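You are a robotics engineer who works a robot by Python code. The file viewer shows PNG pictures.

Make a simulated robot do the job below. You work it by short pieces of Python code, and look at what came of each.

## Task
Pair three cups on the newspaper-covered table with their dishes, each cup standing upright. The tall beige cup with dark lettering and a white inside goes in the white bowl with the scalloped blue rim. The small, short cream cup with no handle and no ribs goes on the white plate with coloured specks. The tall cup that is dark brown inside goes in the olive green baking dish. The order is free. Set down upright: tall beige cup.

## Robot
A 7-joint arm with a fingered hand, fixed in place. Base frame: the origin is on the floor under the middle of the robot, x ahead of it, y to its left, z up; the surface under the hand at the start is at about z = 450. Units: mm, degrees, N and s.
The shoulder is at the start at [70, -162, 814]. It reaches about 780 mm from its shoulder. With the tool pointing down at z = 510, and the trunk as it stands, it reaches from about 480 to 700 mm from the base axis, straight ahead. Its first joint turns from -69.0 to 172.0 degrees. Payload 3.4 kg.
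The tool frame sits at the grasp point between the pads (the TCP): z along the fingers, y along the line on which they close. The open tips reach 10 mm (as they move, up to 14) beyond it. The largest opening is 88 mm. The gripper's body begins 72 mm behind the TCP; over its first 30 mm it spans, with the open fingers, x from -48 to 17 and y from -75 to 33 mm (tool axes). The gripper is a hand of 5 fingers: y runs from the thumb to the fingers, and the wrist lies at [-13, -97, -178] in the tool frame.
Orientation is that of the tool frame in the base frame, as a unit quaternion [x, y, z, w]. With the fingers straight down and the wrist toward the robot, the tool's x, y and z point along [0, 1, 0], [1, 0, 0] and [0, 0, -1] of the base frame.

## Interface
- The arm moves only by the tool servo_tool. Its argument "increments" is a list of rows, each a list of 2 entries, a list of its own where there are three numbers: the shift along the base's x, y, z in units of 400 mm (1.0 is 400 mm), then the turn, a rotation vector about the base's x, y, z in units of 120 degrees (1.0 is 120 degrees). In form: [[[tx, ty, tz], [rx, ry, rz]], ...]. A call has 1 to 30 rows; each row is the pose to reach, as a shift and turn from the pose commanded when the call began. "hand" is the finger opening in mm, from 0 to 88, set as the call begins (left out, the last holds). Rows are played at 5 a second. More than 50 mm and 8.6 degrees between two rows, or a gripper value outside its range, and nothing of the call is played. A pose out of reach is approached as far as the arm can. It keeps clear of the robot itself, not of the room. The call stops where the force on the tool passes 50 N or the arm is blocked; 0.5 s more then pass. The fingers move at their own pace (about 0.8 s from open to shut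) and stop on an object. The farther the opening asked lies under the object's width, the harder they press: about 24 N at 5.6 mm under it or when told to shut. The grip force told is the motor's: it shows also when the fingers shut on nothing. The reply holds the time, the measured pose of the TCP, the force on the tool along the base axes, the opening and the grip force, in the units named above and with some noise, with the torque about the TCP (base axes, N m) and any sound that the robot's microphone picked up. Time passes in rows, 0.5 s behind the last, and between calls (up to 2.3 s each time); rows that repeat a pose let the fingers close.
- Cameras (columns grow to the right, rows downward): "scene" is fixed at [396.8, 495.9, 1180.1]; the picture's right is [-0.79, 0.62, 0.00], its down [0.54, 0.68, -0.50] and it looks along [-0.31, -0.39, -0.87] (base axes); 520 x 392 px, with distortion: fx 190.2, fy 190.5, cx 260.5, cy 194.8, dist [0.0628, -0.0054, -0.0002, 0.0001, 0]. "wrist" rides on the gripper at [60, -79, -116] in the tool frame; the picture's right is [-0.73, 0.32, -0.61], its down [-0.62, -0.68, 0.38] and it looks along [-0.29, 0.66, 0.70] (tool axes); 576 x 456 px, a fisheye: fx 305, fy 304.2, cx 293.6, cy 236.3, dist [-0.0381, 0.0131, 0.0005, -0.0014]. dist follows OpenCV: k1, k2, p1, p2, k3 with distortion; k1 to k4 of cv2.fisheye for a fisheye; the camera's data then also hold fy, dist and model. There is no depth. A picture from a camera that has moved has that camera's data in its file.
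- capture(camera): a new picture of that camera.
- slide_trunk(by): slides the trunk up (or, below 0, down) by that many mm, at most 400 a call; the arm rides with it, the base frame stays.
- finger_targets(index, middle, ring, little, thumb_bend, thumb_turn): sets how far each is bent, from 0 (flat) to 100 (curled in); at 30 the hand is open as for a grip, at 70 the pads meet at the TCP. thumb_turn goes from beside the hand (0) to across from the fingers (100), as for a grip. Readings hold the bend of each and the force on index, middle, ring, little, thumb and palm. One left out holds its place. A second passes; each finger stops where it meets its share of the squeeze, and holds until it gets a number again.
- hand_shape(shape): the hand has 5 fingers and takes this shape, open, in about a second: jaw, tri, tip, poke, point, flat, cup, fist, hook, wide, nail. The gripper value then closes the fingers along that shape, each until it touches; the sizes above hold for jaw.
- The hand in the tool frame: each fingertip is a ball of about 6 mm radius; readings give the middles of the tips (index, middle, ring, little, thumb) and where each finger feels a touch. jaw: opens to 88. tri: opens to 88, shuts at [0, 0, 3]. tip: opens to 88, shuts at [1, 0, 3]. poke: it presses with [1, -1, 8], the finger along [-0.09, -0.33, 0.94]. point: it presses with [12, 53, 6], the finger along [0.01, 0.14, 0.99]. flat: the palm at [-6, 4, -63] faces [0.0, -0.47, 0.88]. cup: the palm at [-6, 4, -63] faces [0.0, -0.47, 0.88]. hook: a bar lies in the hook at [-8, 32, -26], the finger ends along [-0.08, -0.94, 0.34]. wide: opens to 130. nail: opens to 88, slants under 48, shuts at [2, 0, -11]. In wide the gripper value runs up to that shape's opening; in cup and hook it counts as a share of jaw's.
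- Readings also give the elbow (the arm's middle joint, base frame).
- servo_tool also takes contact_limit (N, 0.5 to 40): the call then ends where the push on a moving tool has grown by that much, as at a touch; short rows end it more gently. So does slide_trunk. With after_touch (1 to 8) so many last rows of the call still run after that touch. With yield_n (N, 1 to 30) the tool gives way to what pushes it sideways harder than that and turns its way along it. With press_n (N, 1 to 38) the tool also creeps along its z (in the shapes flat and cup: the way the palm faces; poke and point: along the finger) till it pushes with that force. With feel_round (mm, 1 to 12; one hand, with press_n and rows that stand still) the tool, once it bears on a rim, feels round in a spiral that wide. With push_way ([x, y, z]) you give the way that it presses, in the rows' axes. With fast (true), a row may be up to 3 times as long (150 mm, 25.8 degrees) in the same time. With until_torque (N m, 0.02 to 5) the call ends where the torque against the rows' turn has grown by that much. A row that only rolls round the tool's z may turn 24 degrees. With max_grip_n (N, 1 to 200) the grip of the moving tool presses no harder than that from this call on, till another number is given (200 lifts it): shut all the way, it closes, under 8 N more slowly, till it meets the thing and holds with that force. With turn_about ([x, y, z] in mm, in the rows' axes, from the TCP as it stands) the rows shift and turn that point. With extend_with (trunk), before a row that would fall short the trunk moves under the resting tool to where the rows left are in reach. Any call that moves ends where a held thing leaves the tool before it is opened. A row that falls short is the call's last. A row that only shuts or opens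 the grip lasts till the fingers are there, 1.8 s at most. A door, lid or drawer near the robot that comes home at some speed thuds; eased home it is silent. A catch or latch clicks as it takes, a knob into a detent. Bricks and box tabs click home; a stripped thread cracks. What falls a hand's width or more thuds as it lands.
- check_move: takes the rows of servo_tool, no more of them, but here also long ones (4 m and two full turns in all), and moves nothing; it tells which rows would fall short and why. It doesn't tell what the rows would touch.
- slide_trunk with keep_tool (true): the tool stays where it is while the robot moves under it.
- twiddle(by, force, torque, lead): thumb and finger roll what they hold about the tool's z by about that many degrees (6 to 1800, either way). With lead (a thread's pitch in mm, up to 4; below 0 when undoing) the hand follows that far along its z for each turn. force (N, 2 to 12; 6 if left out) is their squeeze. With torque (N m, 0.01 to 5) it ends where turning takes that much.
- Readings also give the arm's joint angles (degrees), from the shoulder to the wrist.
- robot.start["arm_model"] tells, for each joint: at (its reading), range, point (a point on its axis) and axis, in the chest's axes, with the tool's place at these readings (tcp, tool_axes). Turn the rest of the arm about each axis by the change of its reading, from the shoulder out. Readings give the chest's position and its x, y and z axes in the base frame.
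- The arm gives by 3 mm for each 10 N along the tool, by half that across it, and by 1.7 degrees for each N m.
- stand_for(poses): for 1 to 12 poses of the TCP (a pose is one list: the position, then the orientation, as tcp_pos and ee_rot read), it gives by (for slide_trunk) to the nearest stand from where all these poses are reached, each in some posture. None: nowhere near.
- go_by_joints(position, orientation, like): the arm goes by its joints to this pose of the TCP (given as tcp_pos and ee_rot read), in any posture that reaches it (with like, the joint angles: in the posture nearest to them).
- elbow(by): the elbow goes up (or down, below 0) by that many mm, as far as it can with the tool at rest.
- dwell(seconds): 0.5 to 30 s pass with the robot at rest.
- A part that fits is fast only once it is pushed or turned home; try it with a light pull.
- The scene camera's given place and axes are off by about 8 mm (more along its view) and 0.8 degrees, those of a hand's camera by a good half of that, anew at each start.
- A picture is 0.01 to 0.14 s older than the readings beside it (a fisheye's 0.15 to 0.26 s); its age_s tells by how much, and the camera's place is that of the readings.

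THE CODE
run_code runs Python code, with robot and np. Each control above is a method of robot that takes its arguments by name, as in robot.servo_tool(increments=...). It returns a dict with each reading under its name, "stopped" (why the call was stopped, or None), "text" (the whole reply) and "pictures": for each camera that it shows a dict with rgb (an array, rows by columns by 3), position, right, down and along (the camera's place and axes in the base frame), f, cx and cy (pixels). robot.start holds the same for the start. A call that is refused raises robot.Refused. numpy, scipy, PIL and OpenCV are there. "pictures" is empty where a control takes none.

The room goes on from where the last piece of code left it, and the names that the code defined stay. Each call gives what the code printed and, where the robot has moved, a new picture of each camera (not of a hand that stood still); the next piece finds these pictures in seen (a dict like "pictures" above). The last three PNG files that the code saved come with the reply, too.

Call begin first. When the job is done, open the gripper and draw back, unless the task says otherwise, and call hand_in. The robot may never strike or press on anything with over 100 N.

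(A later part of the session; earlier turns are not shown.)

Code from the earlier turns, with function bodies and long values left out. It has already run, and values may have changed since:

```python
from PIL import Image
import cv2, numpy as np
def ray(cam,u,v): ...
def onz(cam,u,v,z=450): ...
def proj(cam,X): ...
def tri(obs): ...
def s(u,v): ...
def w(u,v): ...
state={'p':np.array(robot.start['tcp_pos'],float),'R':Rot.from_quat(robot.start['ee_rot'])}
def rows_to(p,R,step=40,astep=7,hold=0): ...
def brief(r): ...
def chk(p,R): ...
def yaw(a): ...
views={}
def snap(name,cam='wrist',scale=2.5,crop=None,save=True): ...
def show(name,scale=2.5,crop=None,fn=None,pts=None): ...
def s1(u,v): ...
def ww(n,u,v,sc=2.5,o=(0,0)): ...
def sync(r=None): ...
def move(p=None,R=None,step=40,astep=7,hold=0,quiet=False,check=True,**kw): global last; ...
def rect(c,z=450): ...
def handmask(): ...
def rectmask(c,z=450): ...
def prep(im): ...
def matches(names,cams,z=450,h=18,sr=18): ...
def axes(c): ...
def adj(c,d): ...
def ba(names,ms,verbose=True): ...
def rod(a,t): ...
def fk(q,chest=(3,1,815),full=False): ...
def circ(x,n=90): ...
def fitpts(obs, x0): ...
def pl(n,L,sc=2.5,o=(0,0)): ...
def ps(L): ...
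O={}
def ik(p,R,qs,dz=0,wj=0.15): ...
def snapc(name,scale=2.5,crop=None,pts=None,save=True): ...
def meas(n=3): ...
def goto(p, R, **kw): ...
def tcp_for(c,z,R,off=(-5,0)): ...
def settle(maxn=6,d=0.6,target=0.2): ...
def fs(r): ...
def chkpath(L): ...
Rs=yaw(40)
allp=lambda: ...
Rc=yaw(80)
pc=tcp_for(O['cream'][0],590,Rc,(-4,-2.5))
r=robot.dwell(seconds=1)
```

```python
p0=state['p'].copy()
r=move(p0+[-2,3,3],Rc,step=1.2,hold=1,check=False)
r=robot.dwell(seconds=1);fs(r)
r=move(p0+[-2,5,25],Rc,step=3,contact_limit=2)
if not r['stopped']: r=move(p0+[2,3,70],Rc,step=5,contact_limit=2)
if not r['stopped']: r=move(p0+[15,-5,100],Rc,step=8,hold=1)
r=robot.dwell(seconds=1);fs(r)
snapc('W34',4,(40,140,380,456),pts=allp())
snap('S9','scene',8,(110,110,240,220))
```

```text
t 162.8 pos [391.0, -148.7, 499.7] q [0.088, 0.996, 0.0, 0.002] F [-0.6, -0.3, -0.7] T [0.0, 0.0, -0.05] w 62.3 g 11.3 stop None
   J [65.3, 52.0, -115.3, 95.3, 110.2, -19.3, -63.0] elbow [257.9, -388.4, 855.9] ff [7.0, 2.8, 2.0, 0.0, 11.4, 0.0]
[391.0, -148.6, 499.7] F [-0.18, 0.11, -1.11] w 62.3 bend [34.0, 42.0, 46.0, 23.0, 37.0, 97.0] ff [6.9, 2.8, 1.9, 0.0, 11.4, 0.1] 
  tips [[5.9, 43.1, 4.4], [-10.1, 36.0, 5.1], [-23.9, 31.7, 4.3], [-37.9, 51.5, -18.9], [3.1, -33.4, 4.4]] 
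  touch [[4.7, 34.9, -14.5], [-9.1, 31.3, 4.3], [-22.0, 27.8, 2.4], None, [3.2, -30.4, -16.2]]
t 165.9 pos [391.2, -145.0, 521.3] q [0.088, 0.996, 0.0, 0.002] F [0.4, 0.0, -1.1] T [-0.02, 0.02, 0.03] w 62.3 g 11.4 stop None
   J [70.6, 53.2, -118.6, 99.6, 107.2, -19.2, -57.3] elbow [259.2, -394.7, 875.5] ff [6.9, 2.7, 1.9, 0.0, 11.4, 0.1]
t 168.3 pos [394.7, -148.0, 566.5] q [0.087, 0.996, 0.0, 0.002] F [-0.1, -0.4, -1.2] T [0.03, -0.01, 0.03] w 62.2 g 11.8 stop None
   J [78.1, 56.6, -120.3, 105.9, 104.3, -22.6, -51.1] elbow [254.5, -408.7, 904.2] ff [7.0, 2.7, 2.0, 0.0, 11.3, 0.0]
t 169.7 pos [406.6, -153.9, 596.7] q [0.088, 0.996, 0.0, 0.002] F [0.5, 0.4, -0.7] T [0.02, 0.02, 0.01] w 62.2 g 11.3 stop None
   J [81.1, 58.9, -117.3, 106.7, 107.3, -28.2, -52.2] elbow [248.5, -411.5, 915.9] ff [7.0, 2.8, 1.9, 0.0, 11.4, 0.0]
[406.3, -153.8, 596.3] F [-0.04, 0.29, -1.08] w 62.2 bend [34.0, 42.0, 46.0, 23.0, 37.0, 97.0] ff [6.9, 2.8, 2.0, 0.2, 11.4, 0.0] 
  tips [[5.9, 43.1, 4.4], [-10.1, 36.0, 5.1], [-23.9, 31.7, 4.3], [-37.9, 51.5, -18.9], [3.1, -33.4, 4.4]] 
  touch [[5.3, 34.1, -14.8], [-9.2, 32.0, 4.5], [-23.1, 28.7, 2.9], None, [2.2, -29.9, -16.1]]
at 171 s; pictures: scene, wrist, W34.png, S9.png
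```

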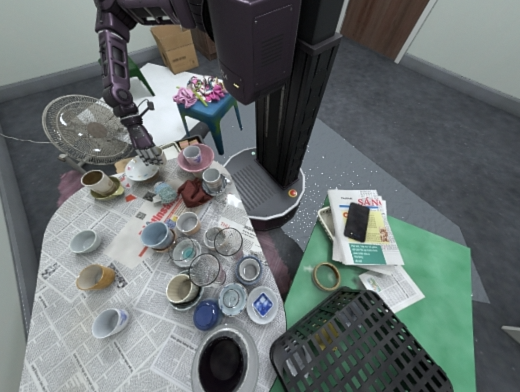

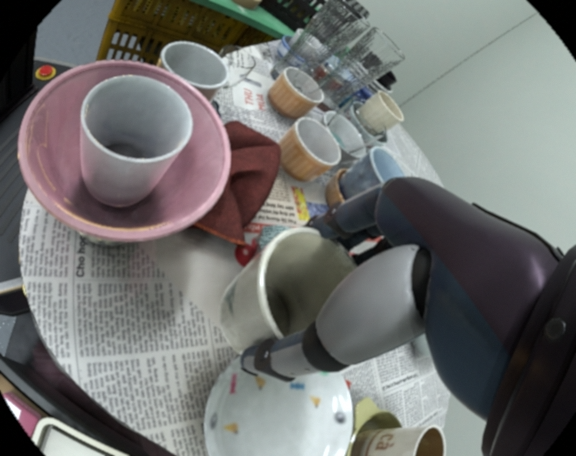

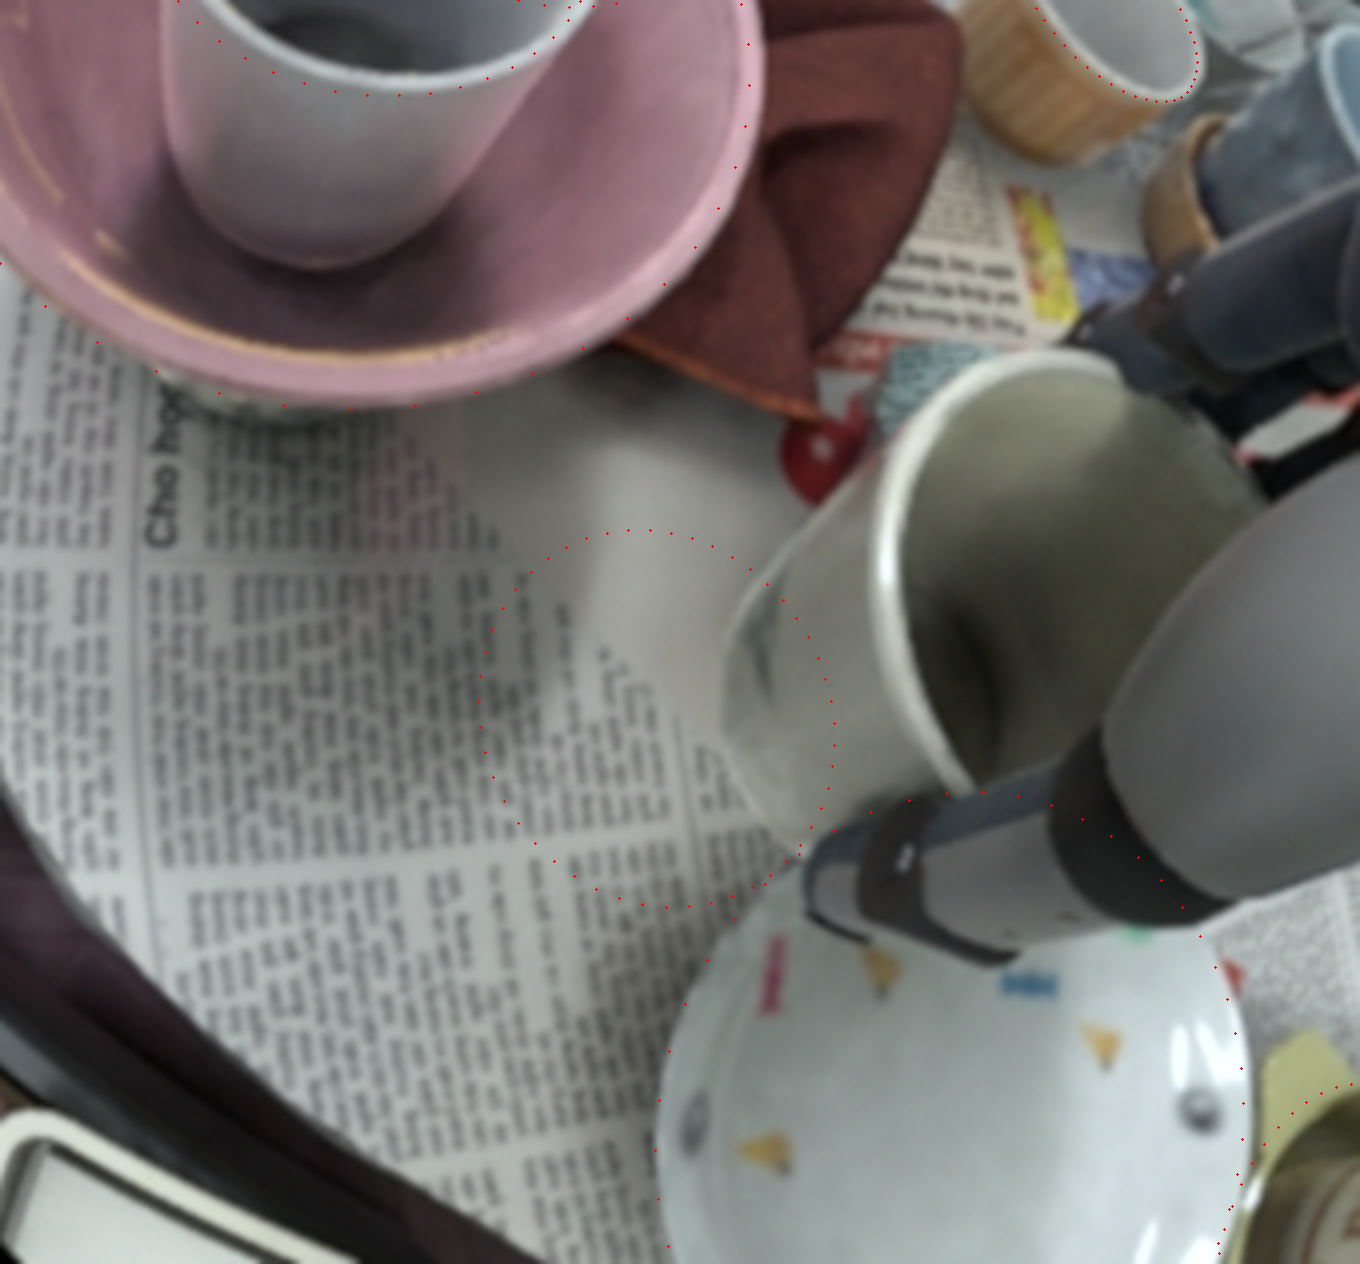

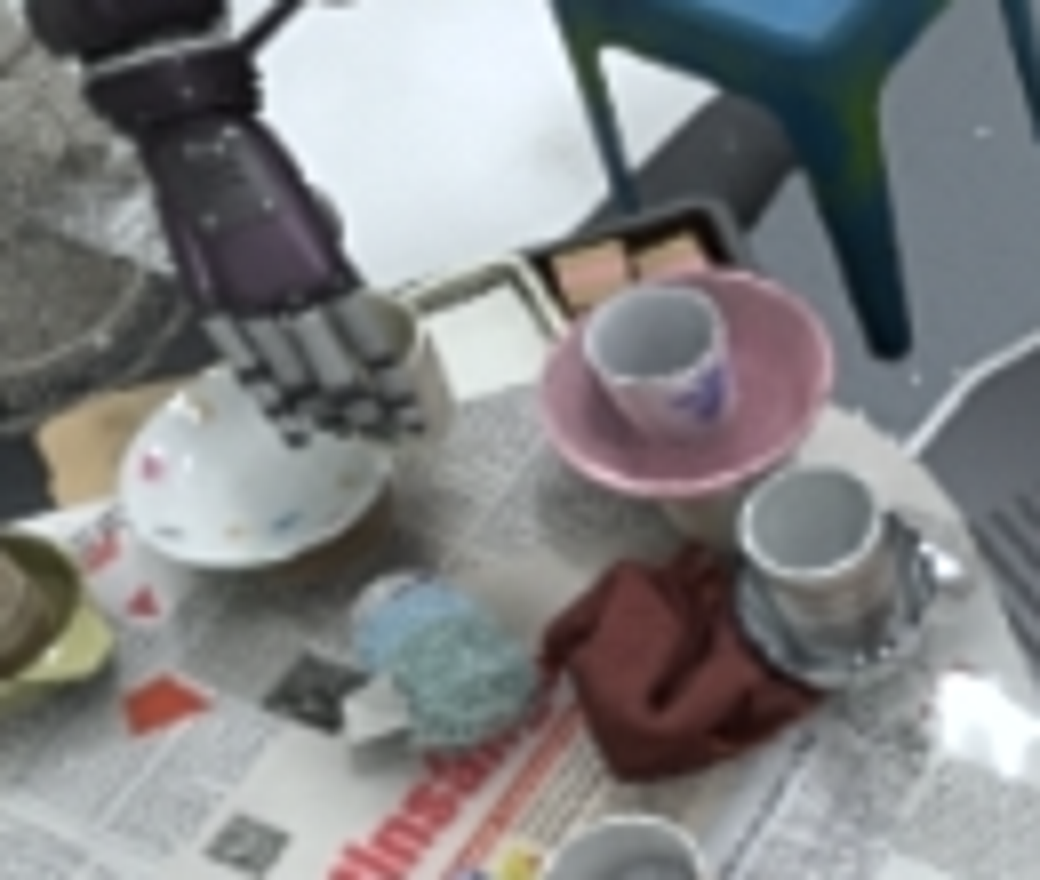

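```python
pp=tcp_for([480,-210.3],596,Rc,(-4,2));print(pp)
goto(pp,Rc,step=12,hold=1)
r=goto([pp[0],pp[1],562],Rc,step=5,hold=1,contact_limit=2)
r=robot.dwell(seconds=1);fs(r)
snapc('W35',4,(40,140,380,456),pts=allp())
snap('S10','scene',8,(70,110,200,220))
```

```text
[ 475.7 -211.6  596. ]
t 173.2 pos [475.3, -211.2, 597.0] q [0.087, 0.996, 0.001, 0.001] F [0.3, -0.3, -0.7] T [-0.01, 0.0, -0.01] w 62.2 g 11.8 stop None
   J [76.4, 56.1, -106.8, 84.7, 126.0, -42.8, -75.6] elbow [257.3, -405.8, 902.9] ff [6.9, 2.7, 2.0, 0.1, 11.2, 0.1]
t 176.0 pos [476.2, -211.3, 561.0] q [0.087, 0.996, 0.001, 0.001] F [0.2, 0.6, -1.2] T [0.02, 0.02, 0.0] w 62.2 g 10.9 stop None
   J [70.2, 53.4, -104.5, 79.2, 127.4, -41.4, -80.7] elbow [261.1, -391.4, 878.6] ff [6.9, 2.7, 2.0, 0.0, 11.4, 0.0]
[476.1, -211.5, 561.2] F [0.02, 0.16, -1.09] w 62.2 bend [34.0, 42.0, 46.0, 23.0, 37.0, 97.0] ff [6.9, 2.8, 1.9, 0.1, 11.3, 0.0] 
  tips [[5.9, 43.1, 4.4], [-10.1, 36.0, 5.1], [-23.9, 31.7, 4.3], [-37.9, 51.5, -18.9], [3.1, -33.4, 4.4]] 
  touch [[5.2, 34.5, -14.8], [-8.6, 32.3, 4.6], [-21.8, 28.7, 2.7], None, [3.5, -30.5, -16.7]]
at 179 s; pictures: scene, wrist, W35.png, S10.png
```

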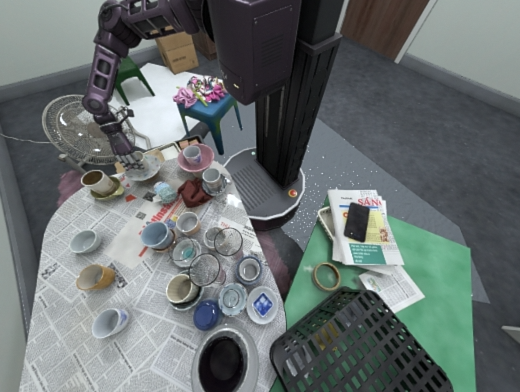

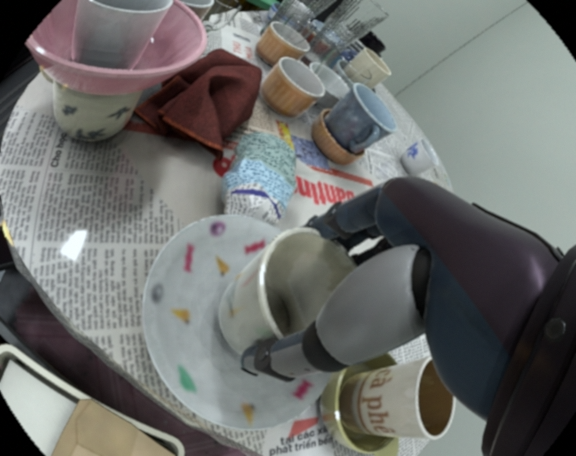

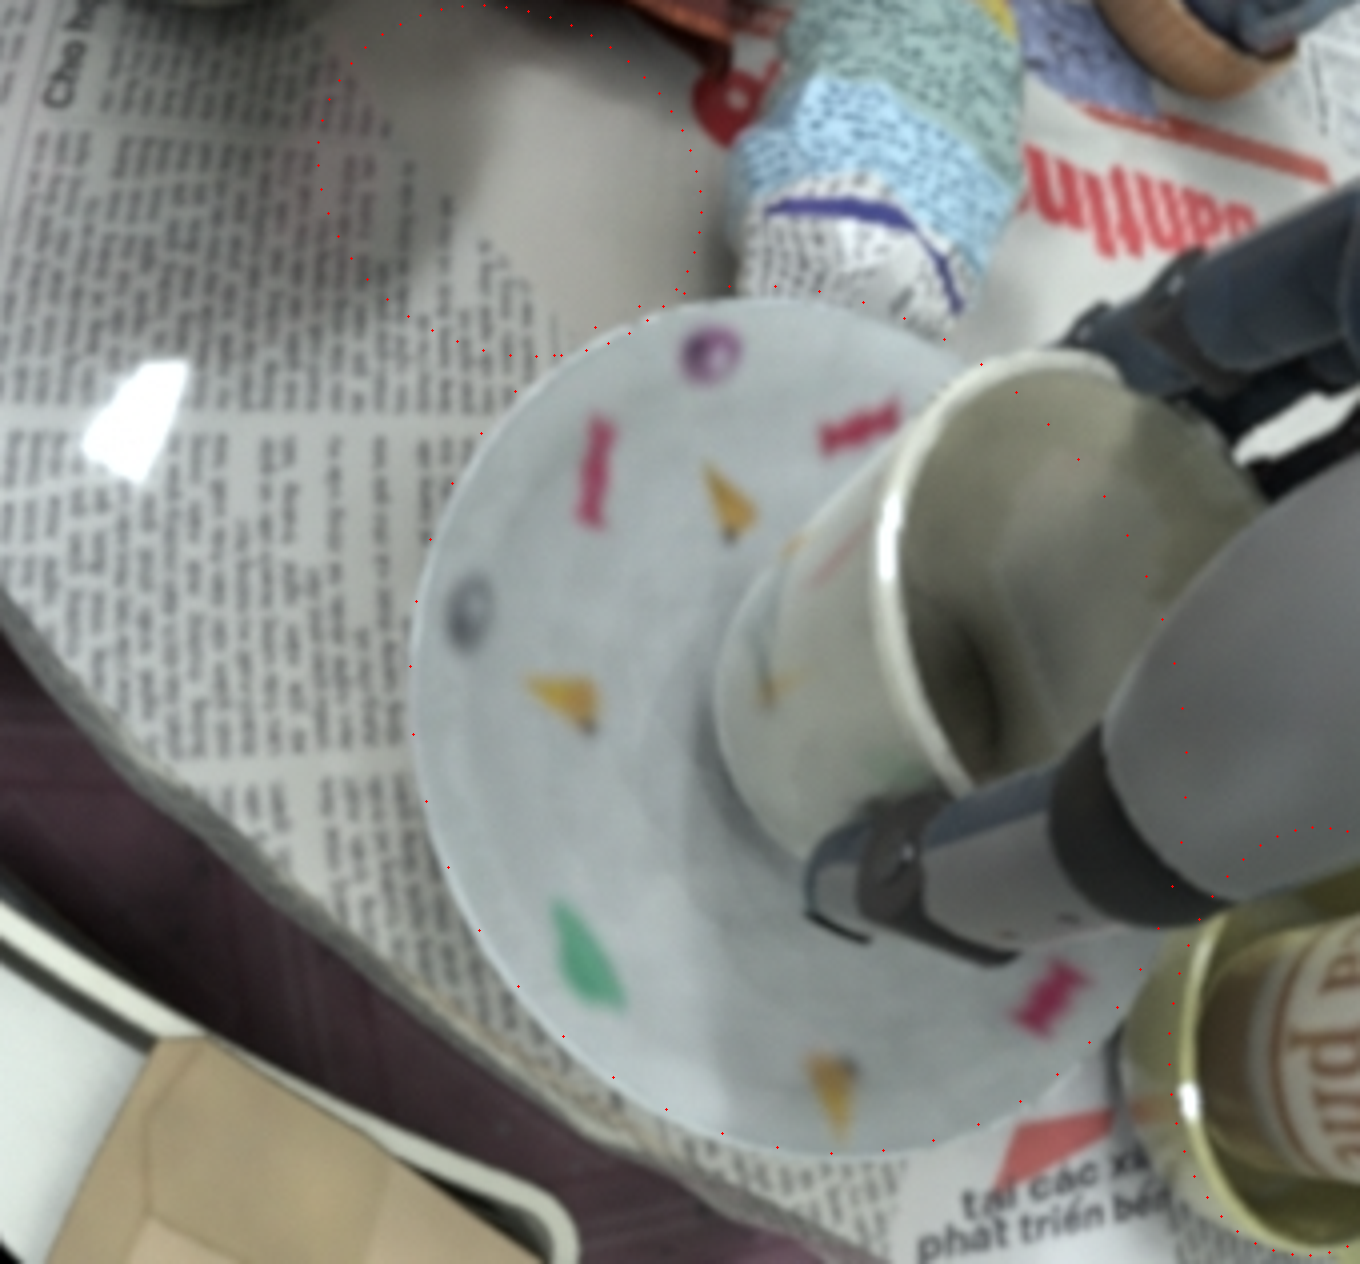

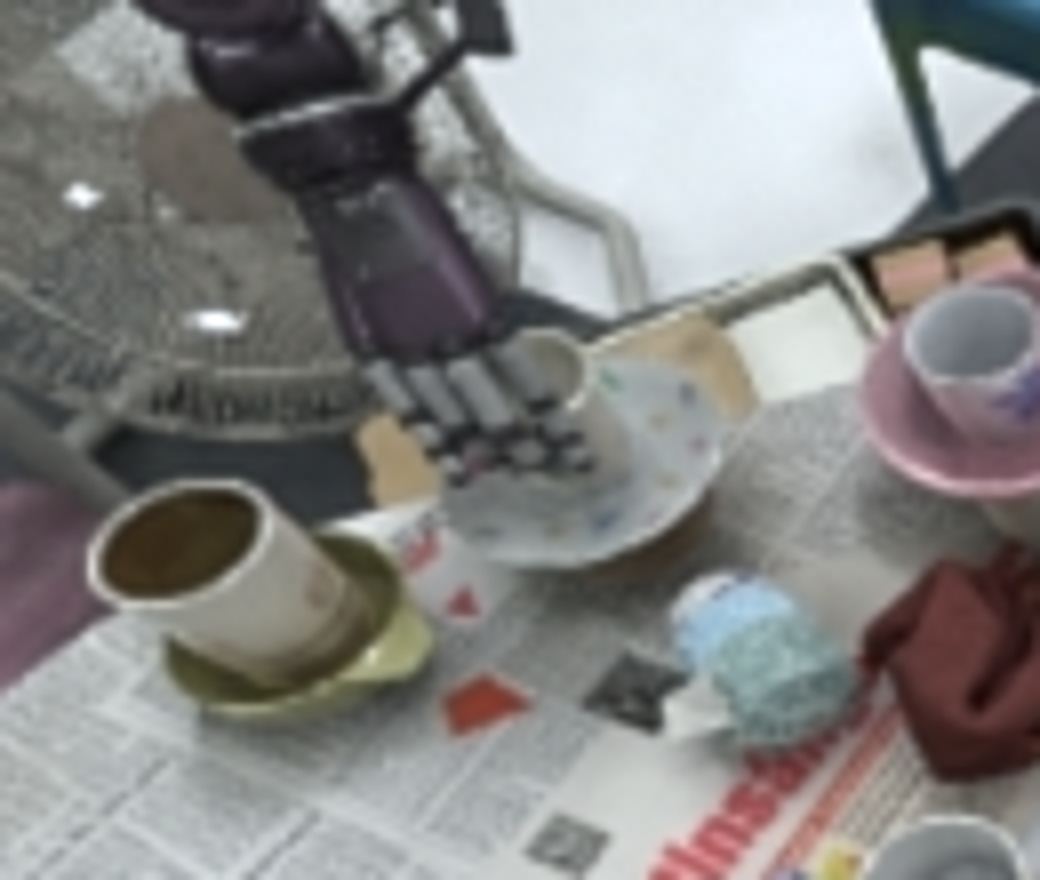

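```python
r=move([pp[0],pp[1],542],Rc,step=0.9,contact_limit=1.5)
r=robot.dwell(seconds=1);fs(r)
if r['mean force'][2]<-0.1: r=settle(maxn=5,d=0.5,target=-0.1)
fs(r)
snapc('W36',4,(40,140,380,456),pts=allp())
```

```text
time: 182.0
tcp_pos: [476.2, -212.2, 550.4]
ee_rot: [0.088, 0.996, 0.0, 0.001]
wrist_force: [0.4, 0.6, -0.6]
ft_torque: [0.02, 0.0, 0.02]
gripper_width: 62.2
grip_force: 11.8
shape: fingers
bend: [34.0, 42.0, 46.0, 23.0, 37.0, 97.0]
finger forces: [7.0, 2.8, 1.9, 0.1, 11.4, 0.0]
fingertips: [[5.9, 43.1, 4.4], [-10.1, 36.0, 5.1], [-23.9, 31.7, 4.3], [-37.9, 51.5, -18.9], [2.9, -33.2, 2.8]]
touch: [[5.4, 34.1, -15.0], [-9.0, 32.3, 3.9], [-22.2, 27.9, 3.0], -, [3.3, -30.0, -15.7]]
joint angles: [69.3, 52.0, -105.4, 76.9, 129.3, -40.8, -83.0]
elbow: [264.0, -390.6, 874.1]
joints allow a turn about the tool's z of: [30.0, -70.0]
trunk travel left (down, up): [-444.0, 496.0]
chest position: [4.4, 0.8, 959.5]
chest axes: [[1.0, 0.0001, -0.0044], [-0.0001, 1.0, -0.001], [0.0044, 0.001, 1.0]]
stopped in row 15: the force on the tool changed by as much as was asked; the commanded pose now lies on the row's line, as far along as the tool got
t 182.0 pos [476.2, -212.2, 550.4] q [0.088, 0.996, 0.0, 0.001] F [0.4, 0.6, -0.6] T [0.02, 0.0, 0.02] w 62.2 g 11.8 stop stopped in row 15: the force on the tool changed by as much as was asked; the commanded pose now lies on the row's line, as far along as the tool got
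   J [69.3, 52.0, -105.4, 76.9, 129.3, -40.8, -83.0] elbow [264.0, -390.6, 874.1] ff [7.0, 2.8, 1.9, 0.1, 11.4, 0.0]
[476.3, -212.2, 550.4] F [-0.25, 0.06, -0.43] w 62.2 bend [34.0, 42.0, 46.0, 23.0, 37.0, 97.0] ff [7.0, 2.8, 2.1, 0.1, 11.3, 0.0] 
  tips [[5.9, 43.1, 4.4], [-10.1, 36.0, 5.1], [-23.9, 31.7, 4.3], [-37.9, 51.5, -18.9], [2.9, -33.2, 2.8]] 
  touch [[4.8, 33.8, -14.7], [-9.4, 31.8, 3.8], [-22.9, 27.9, 2.8], None, [3.7, -30.2, -16.1]]
[476.5, -212.4, 550.2] [-0.2, -0.08, 0.29] [7.2, 2.8, 2.0, 0.0, 11.4, 0.0]
[476.5, -212.4, 550.2] F [-0.2, -0.08, 0.29] w 62.2 bend [34.0, 42.0, 46.0, 23.0, 37.0, 97.0] ff [7.2, 2.8, 2.0, 0.0, 11.4, 0.0] 
  tips [[5.9, 43.1, 4.4], [-10.1, 36.0, 5.1], [-23.9, 31.7, 4.3], [-37.9, 51.5, -18.9], [2.9, -33.2, 2.8]] 
  touch [[4.6, 34.4, -14.5], [-8.9, 32.4, 3.7], [-21.8, 28.2, 2.8], None, [2.2, -30.0, -15.4]]
at 185 s; pictures: scene, wrist, W36.png
```

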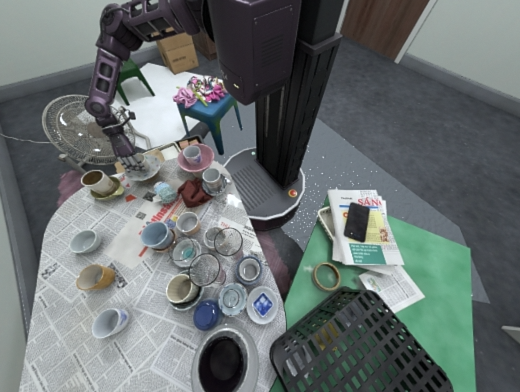

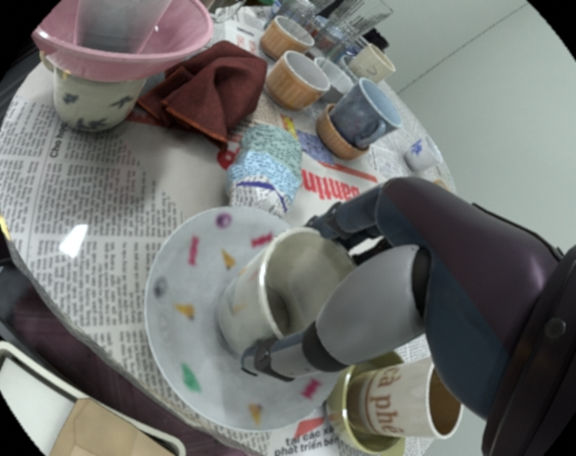

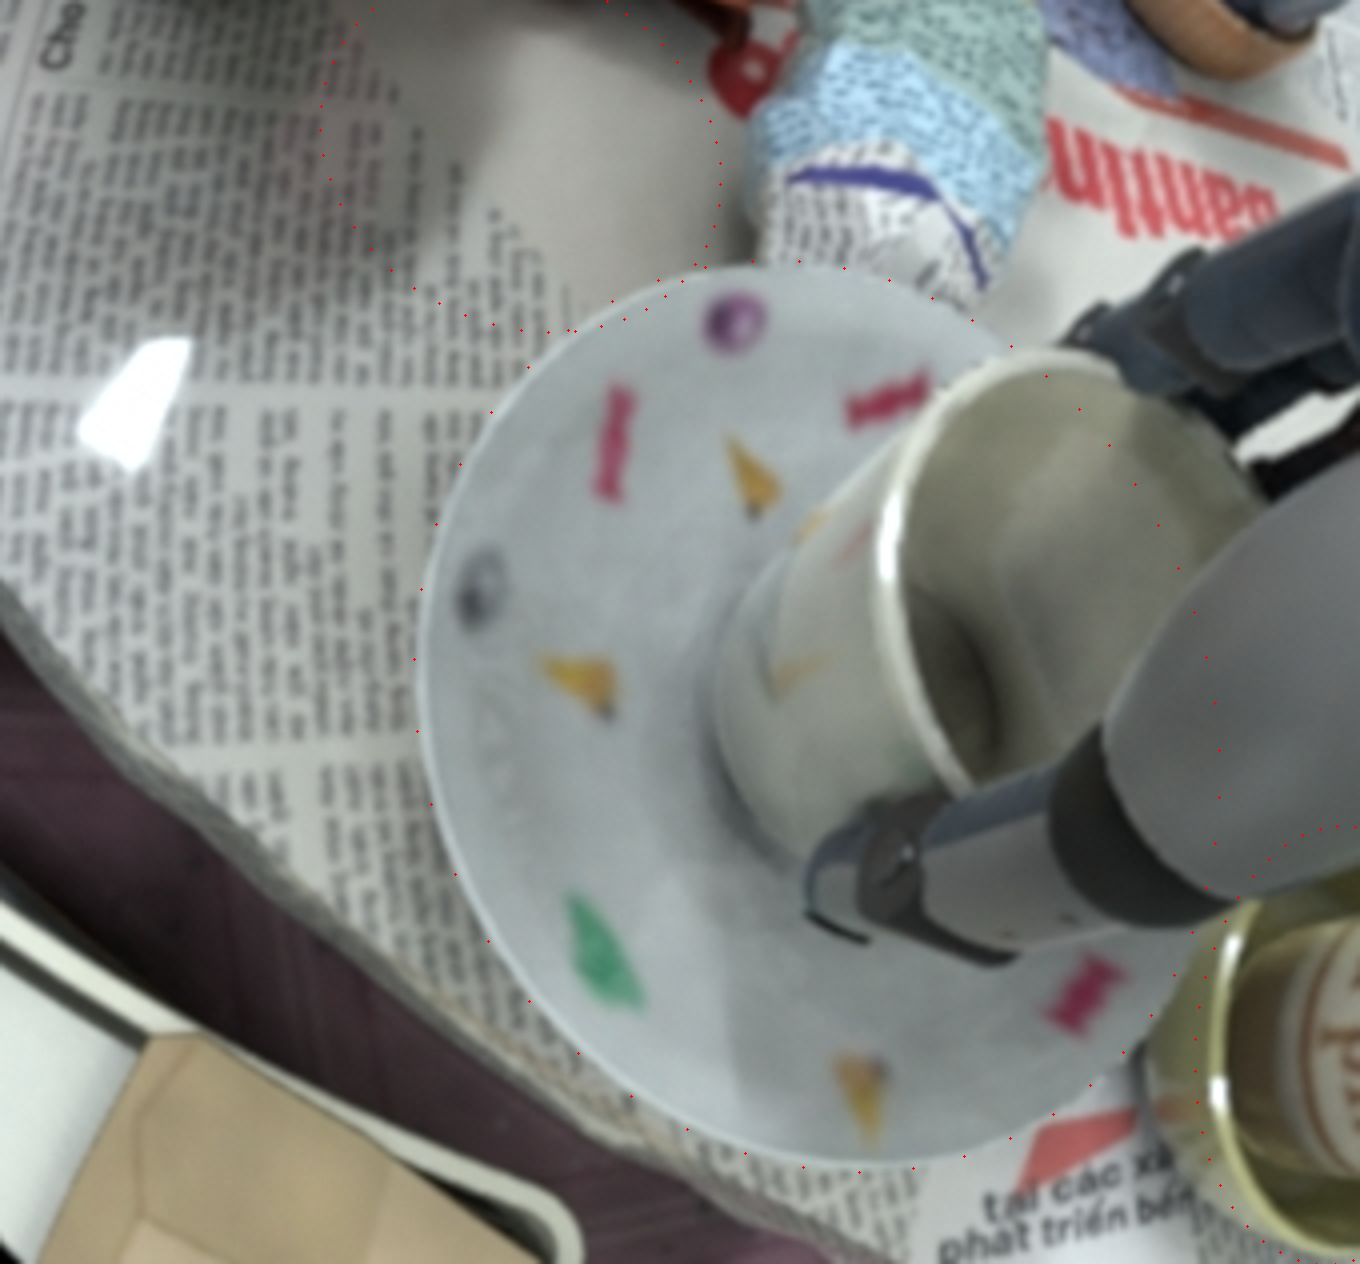

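```python
r=robot.finger_targets(index=22,middle=22,ring=22,little=22,thumb_bend=20);fs(r)
r=robot.dwell(seconds=1.5);fs(r)
if max(r['finger forces'])<0.5:
    r=move(state['p']+[0,0,35],step=5,contact_limit=2.5)
    if not r['stopped']: r=move(state['p']+[0,0,80],step=15,hold=1)
O['cream2']=(np.array([480.5,-211,566,33.8]),0)
allp=lambda:[(circ(v[0],50),(255,0,0)) for k,v in O.items() if k not in('brown','beige','cream')]
snapc('W37',4,(40,140,380,456),pts=allp())
```

```text
[475.5, -211.3, 550.1] F [-0.07, 0.2, 0.42] w 100.1 bend [22.0, 23.0, 26.0, 23.0, 25.0, 98.0] ff [0.0, 0.1, 0.0, 0.0, 0.0, 0.0] 
  tips [[5.9, 59.2, -2.5], [-10.0, 59.7, 2.0], [-24.1, 55.1, -0.8], [-37.9, 51.5, -18.9], [-1.9, -56.1, -0.7]] 
  touch None
[475.5, -211.3, 550.2] F [-0.25, -0.16, -0.34] w 100.2 bend [22.0, 22.0, 22.0, 23.0, 20.0, 99.0] ff [0.0, 0.0, 0.0, 0.0, 0.0, 0.0] 
  tips [[5.9, 59.2, -2.5], [-8.7, 63.2, 1.4], [-23.7, 60.3, -3.4], [-37.9, 51.5, -18.9], [-1.9, -56.1, -0.7]] 
  touch None
t 189.5 pos [476.4, -213.1, 584.0] q [0.088, 0.996, -0.001, 0.002] F [0.1, 0.4, 0.0] T [-0.02, 0.0, -0.03] w 100.2 g 0.1 stop None
   J [73.9, 55.0, -105.7, 82.4, 126.3, -42.5, -77.4] elbow [260.4, -399.2, 895.6] ff [0.1, 0.0, 0.0, 0.0, 0.0, 0.0]
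t 191.1 pos [476.0, -212.2, 665.3] q [0.088, 0.996, -0.001, 0.002] F [-0.7, 0.7, -0.1] T [-0.01, 0.01, 0.01] w 100.2 g 0.0 stop None
   J [84.7, 60.3, -105.7, 91.6, 122.6, -48.7, -67.0] elbow [246.2, -414.8, 937.9] ff [0.0, 0.1, 0.1, 0.1, 0.0, 0.0]
at 192 s; pictures: scene, wrist, W37.png
```

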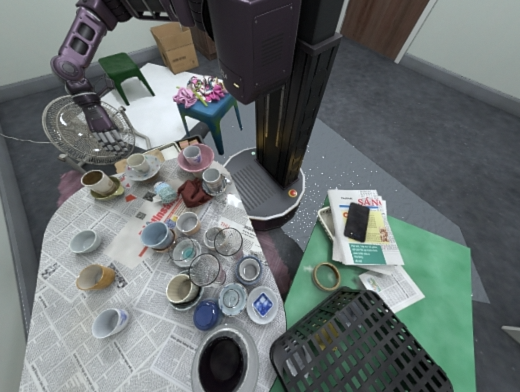

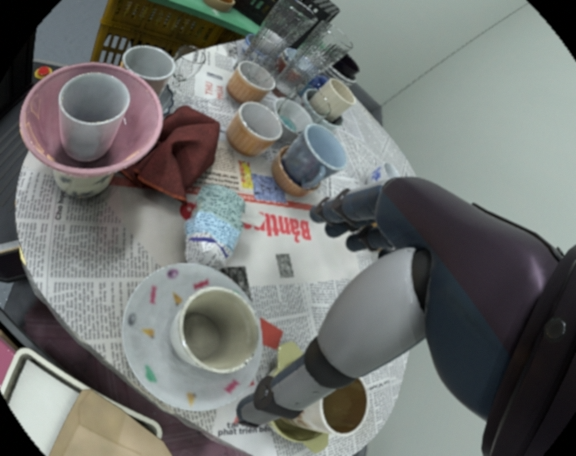

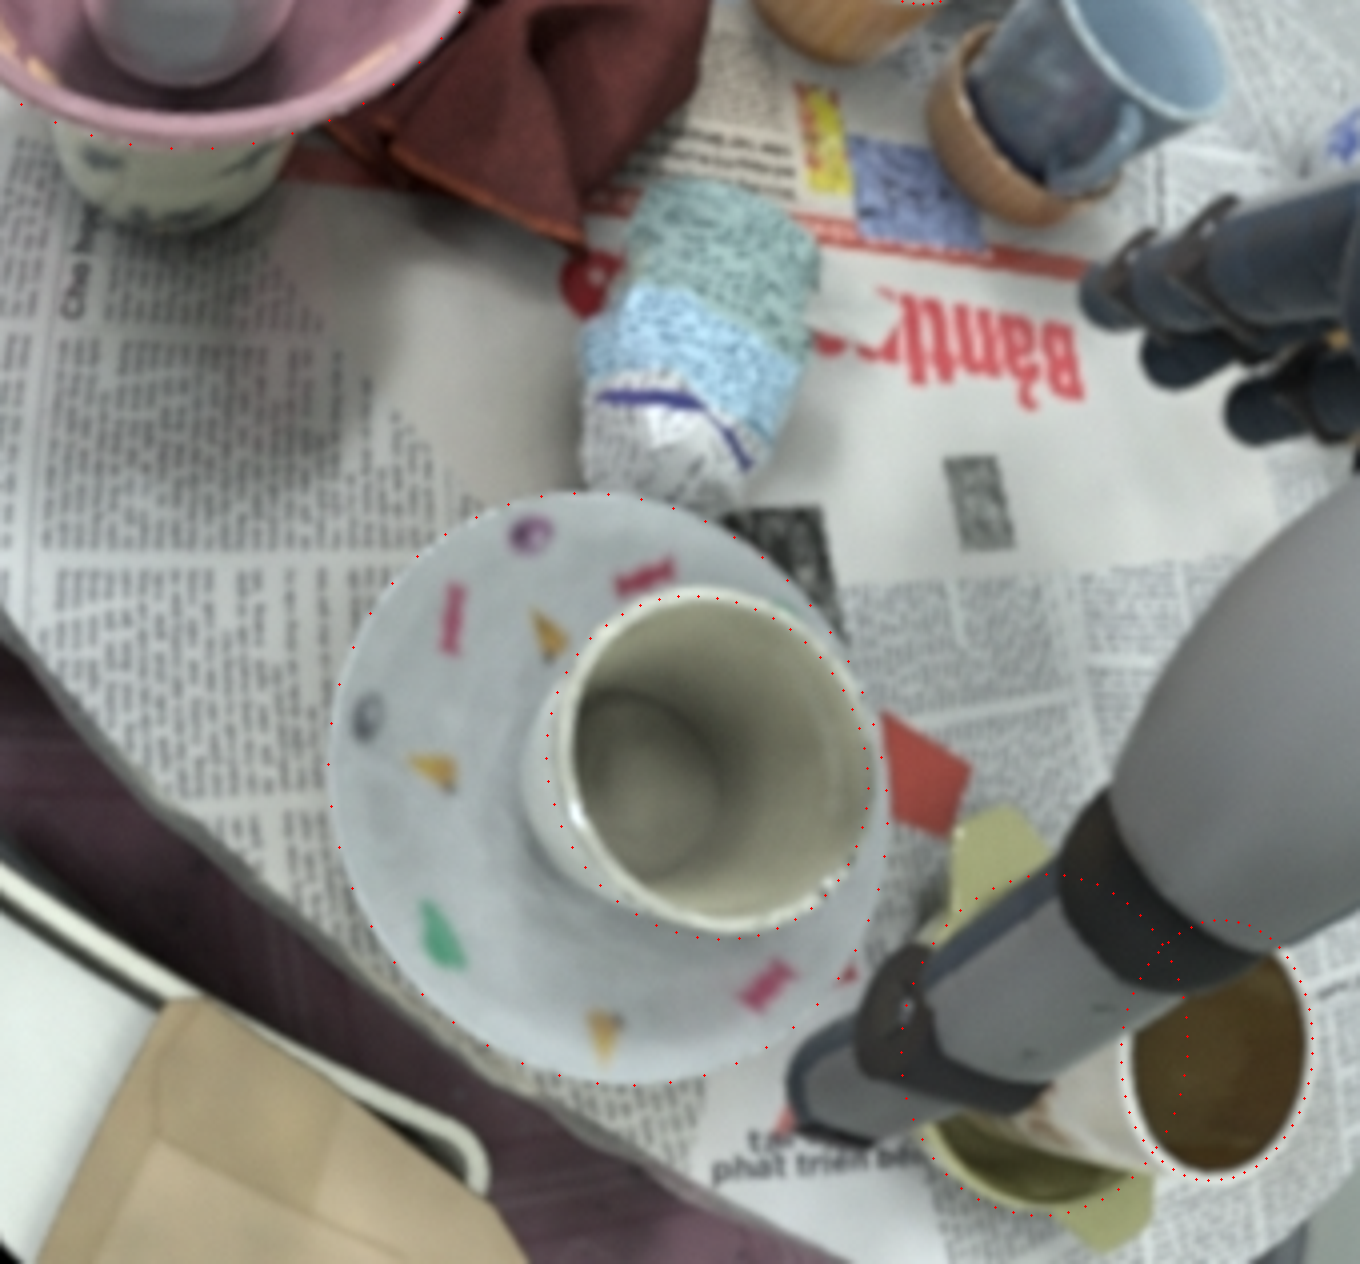

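```python
move([450,-200,740],yaw(60),step=25)
move([430,-150,830],yaw(0),step=25,hold=1,hand=88)
r=robot.dwell(seconds=4);print(r['text'])
snapc('W38',2.5,pts=allp())
c=snap('S11','scene',save=False)
a=views['S1']['rgb'][130:392,30:300];b=c['rgb'][130:392,30:300]
d=np.clip(np.abs(cv2.GaussianBlur(a,(0,0),.8).astype(int)-cv2.GaussianBlur(b,(0,0),.8).astype(int))*3,0,255).astype(np.uint8)
Image.fromarray(np.hstack([b,d])).resize((1890,917),Image.BICUBIC).save('a.png')
```

```text
t 192.9 pos [449.4, -199.7, 739.2] q [0.262, 0.965, 0.0, 0.001] F [0.1, -0.1, -0.2] T [0.01, -0.05, -0.02] w 100.2 g 0.1 stop None
   J [98.0, 70.0, -109.4, 113.1, 102.4, -42.8, -24.5] elbow [201.6, -443.9, 972.7] ff [0.1, 0.0, 0.0, 0.0, 0.0, 0.0]
t 195.3 pos [429.5, -150.5, 830.9] q [0.708, 0.706, 0.001, 0.0] F [0.4, 0.1, -0.2] T [0.0, -0.01, 0.02] w 83.1 g 0.0 stop None
   J [114.8, 58.2, -107.9, 137.8, 64.0, -76.5, 84.0] elbow [241.0, -410.4, 1034.9] ff [0.1, 0.1, 0.1, 0.0, 0.1, 0.0]
time: 199.3
tcp_pos: [429.8, -150.4, 830.7]
ee_rot: [0.708, 0.706, 0.0, 0.0]
wrist_force: [0.7, 0.7, 0.3]
mean force: [0.1, 0.1, 0.08]
ft_torque: [0.0, 0.0, -0.01]
gripper_width: 83.1
grip_force: 0.1
shape: jaw
bend: [30.0, 30.0, 30.0, 31.0, 28.0, 97.0]
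finger forces: [0.0, 0.0, 0.1, 0.0, 0.1, 0.0]
fingertips: [[5.8, 49.2, 1.3], [-8.5, 49.9, 3.4], [-23.2, 50.7, 0.9], [-35.8, 46.3, -16.7], [-0.4, -50.0, 1.1]]
joint angles: [114.7, 58.2, -107.8, 137.7, 63.9, -76.4, 83.9]
elbow: [240.8, -412.2, 1032.9]
trunk travel left (down, up): [-450.0, 490.0]
chest position: [4.2, 0.4, 966.8]
chest axes: [[1.0, 0.0001, -0.0042], [-0.0001, 1.0, -0.0011], [0.0042, 0.0011, 1.0]]
at 200 s; pictures: scene, wrist, W38.png, a.png
```

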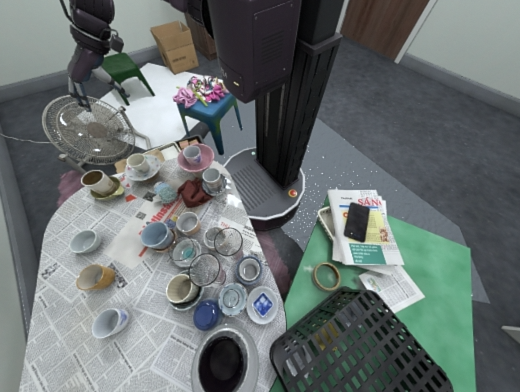

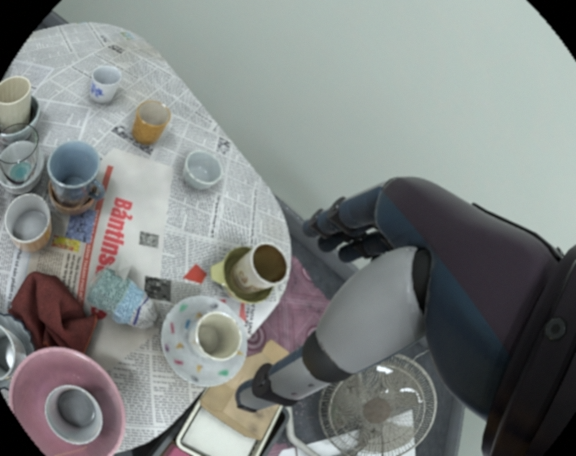

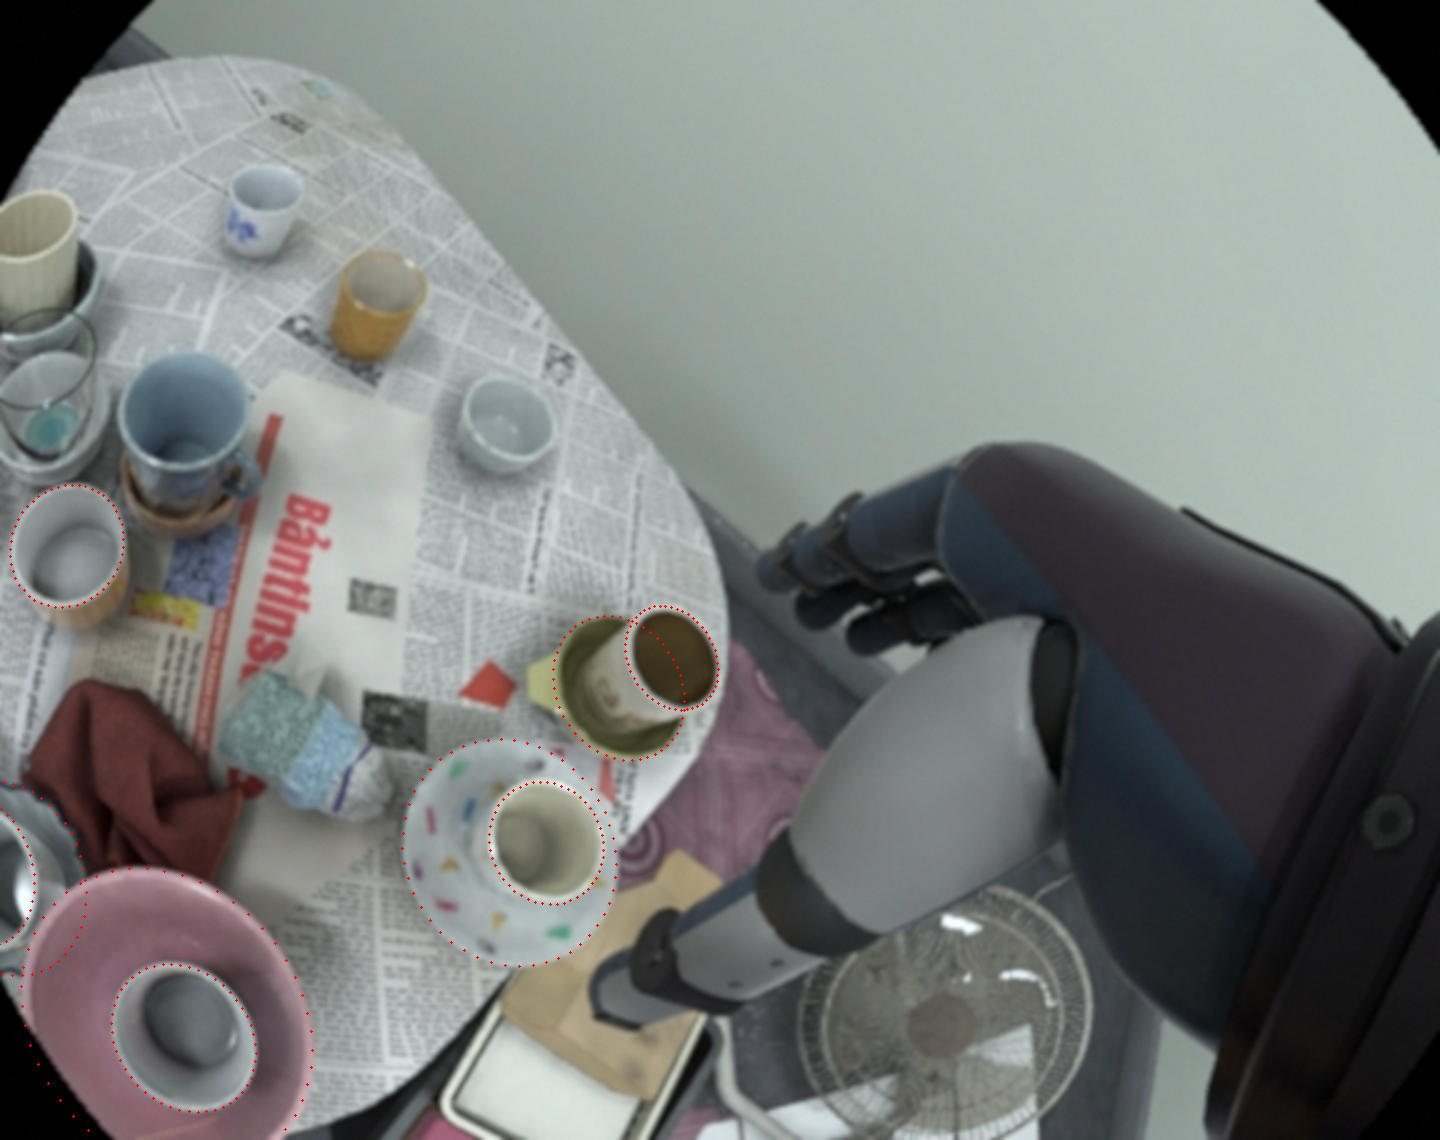

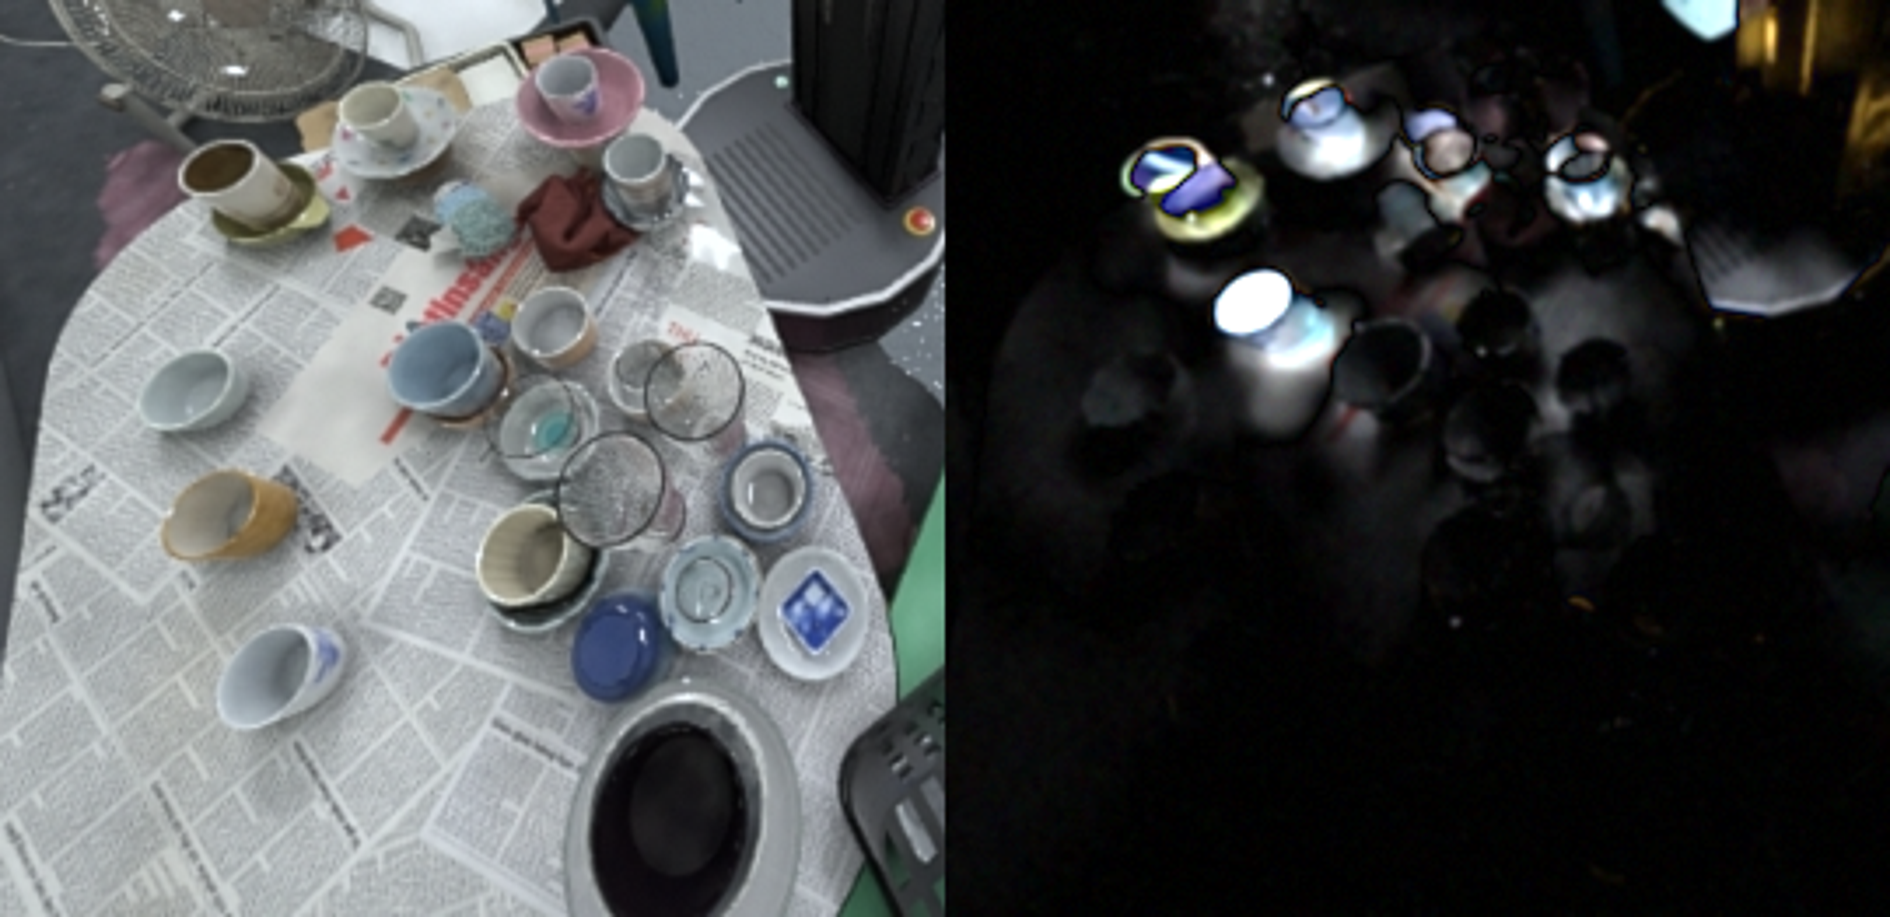

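Request:
hand_in()

```text
Handed in.
```

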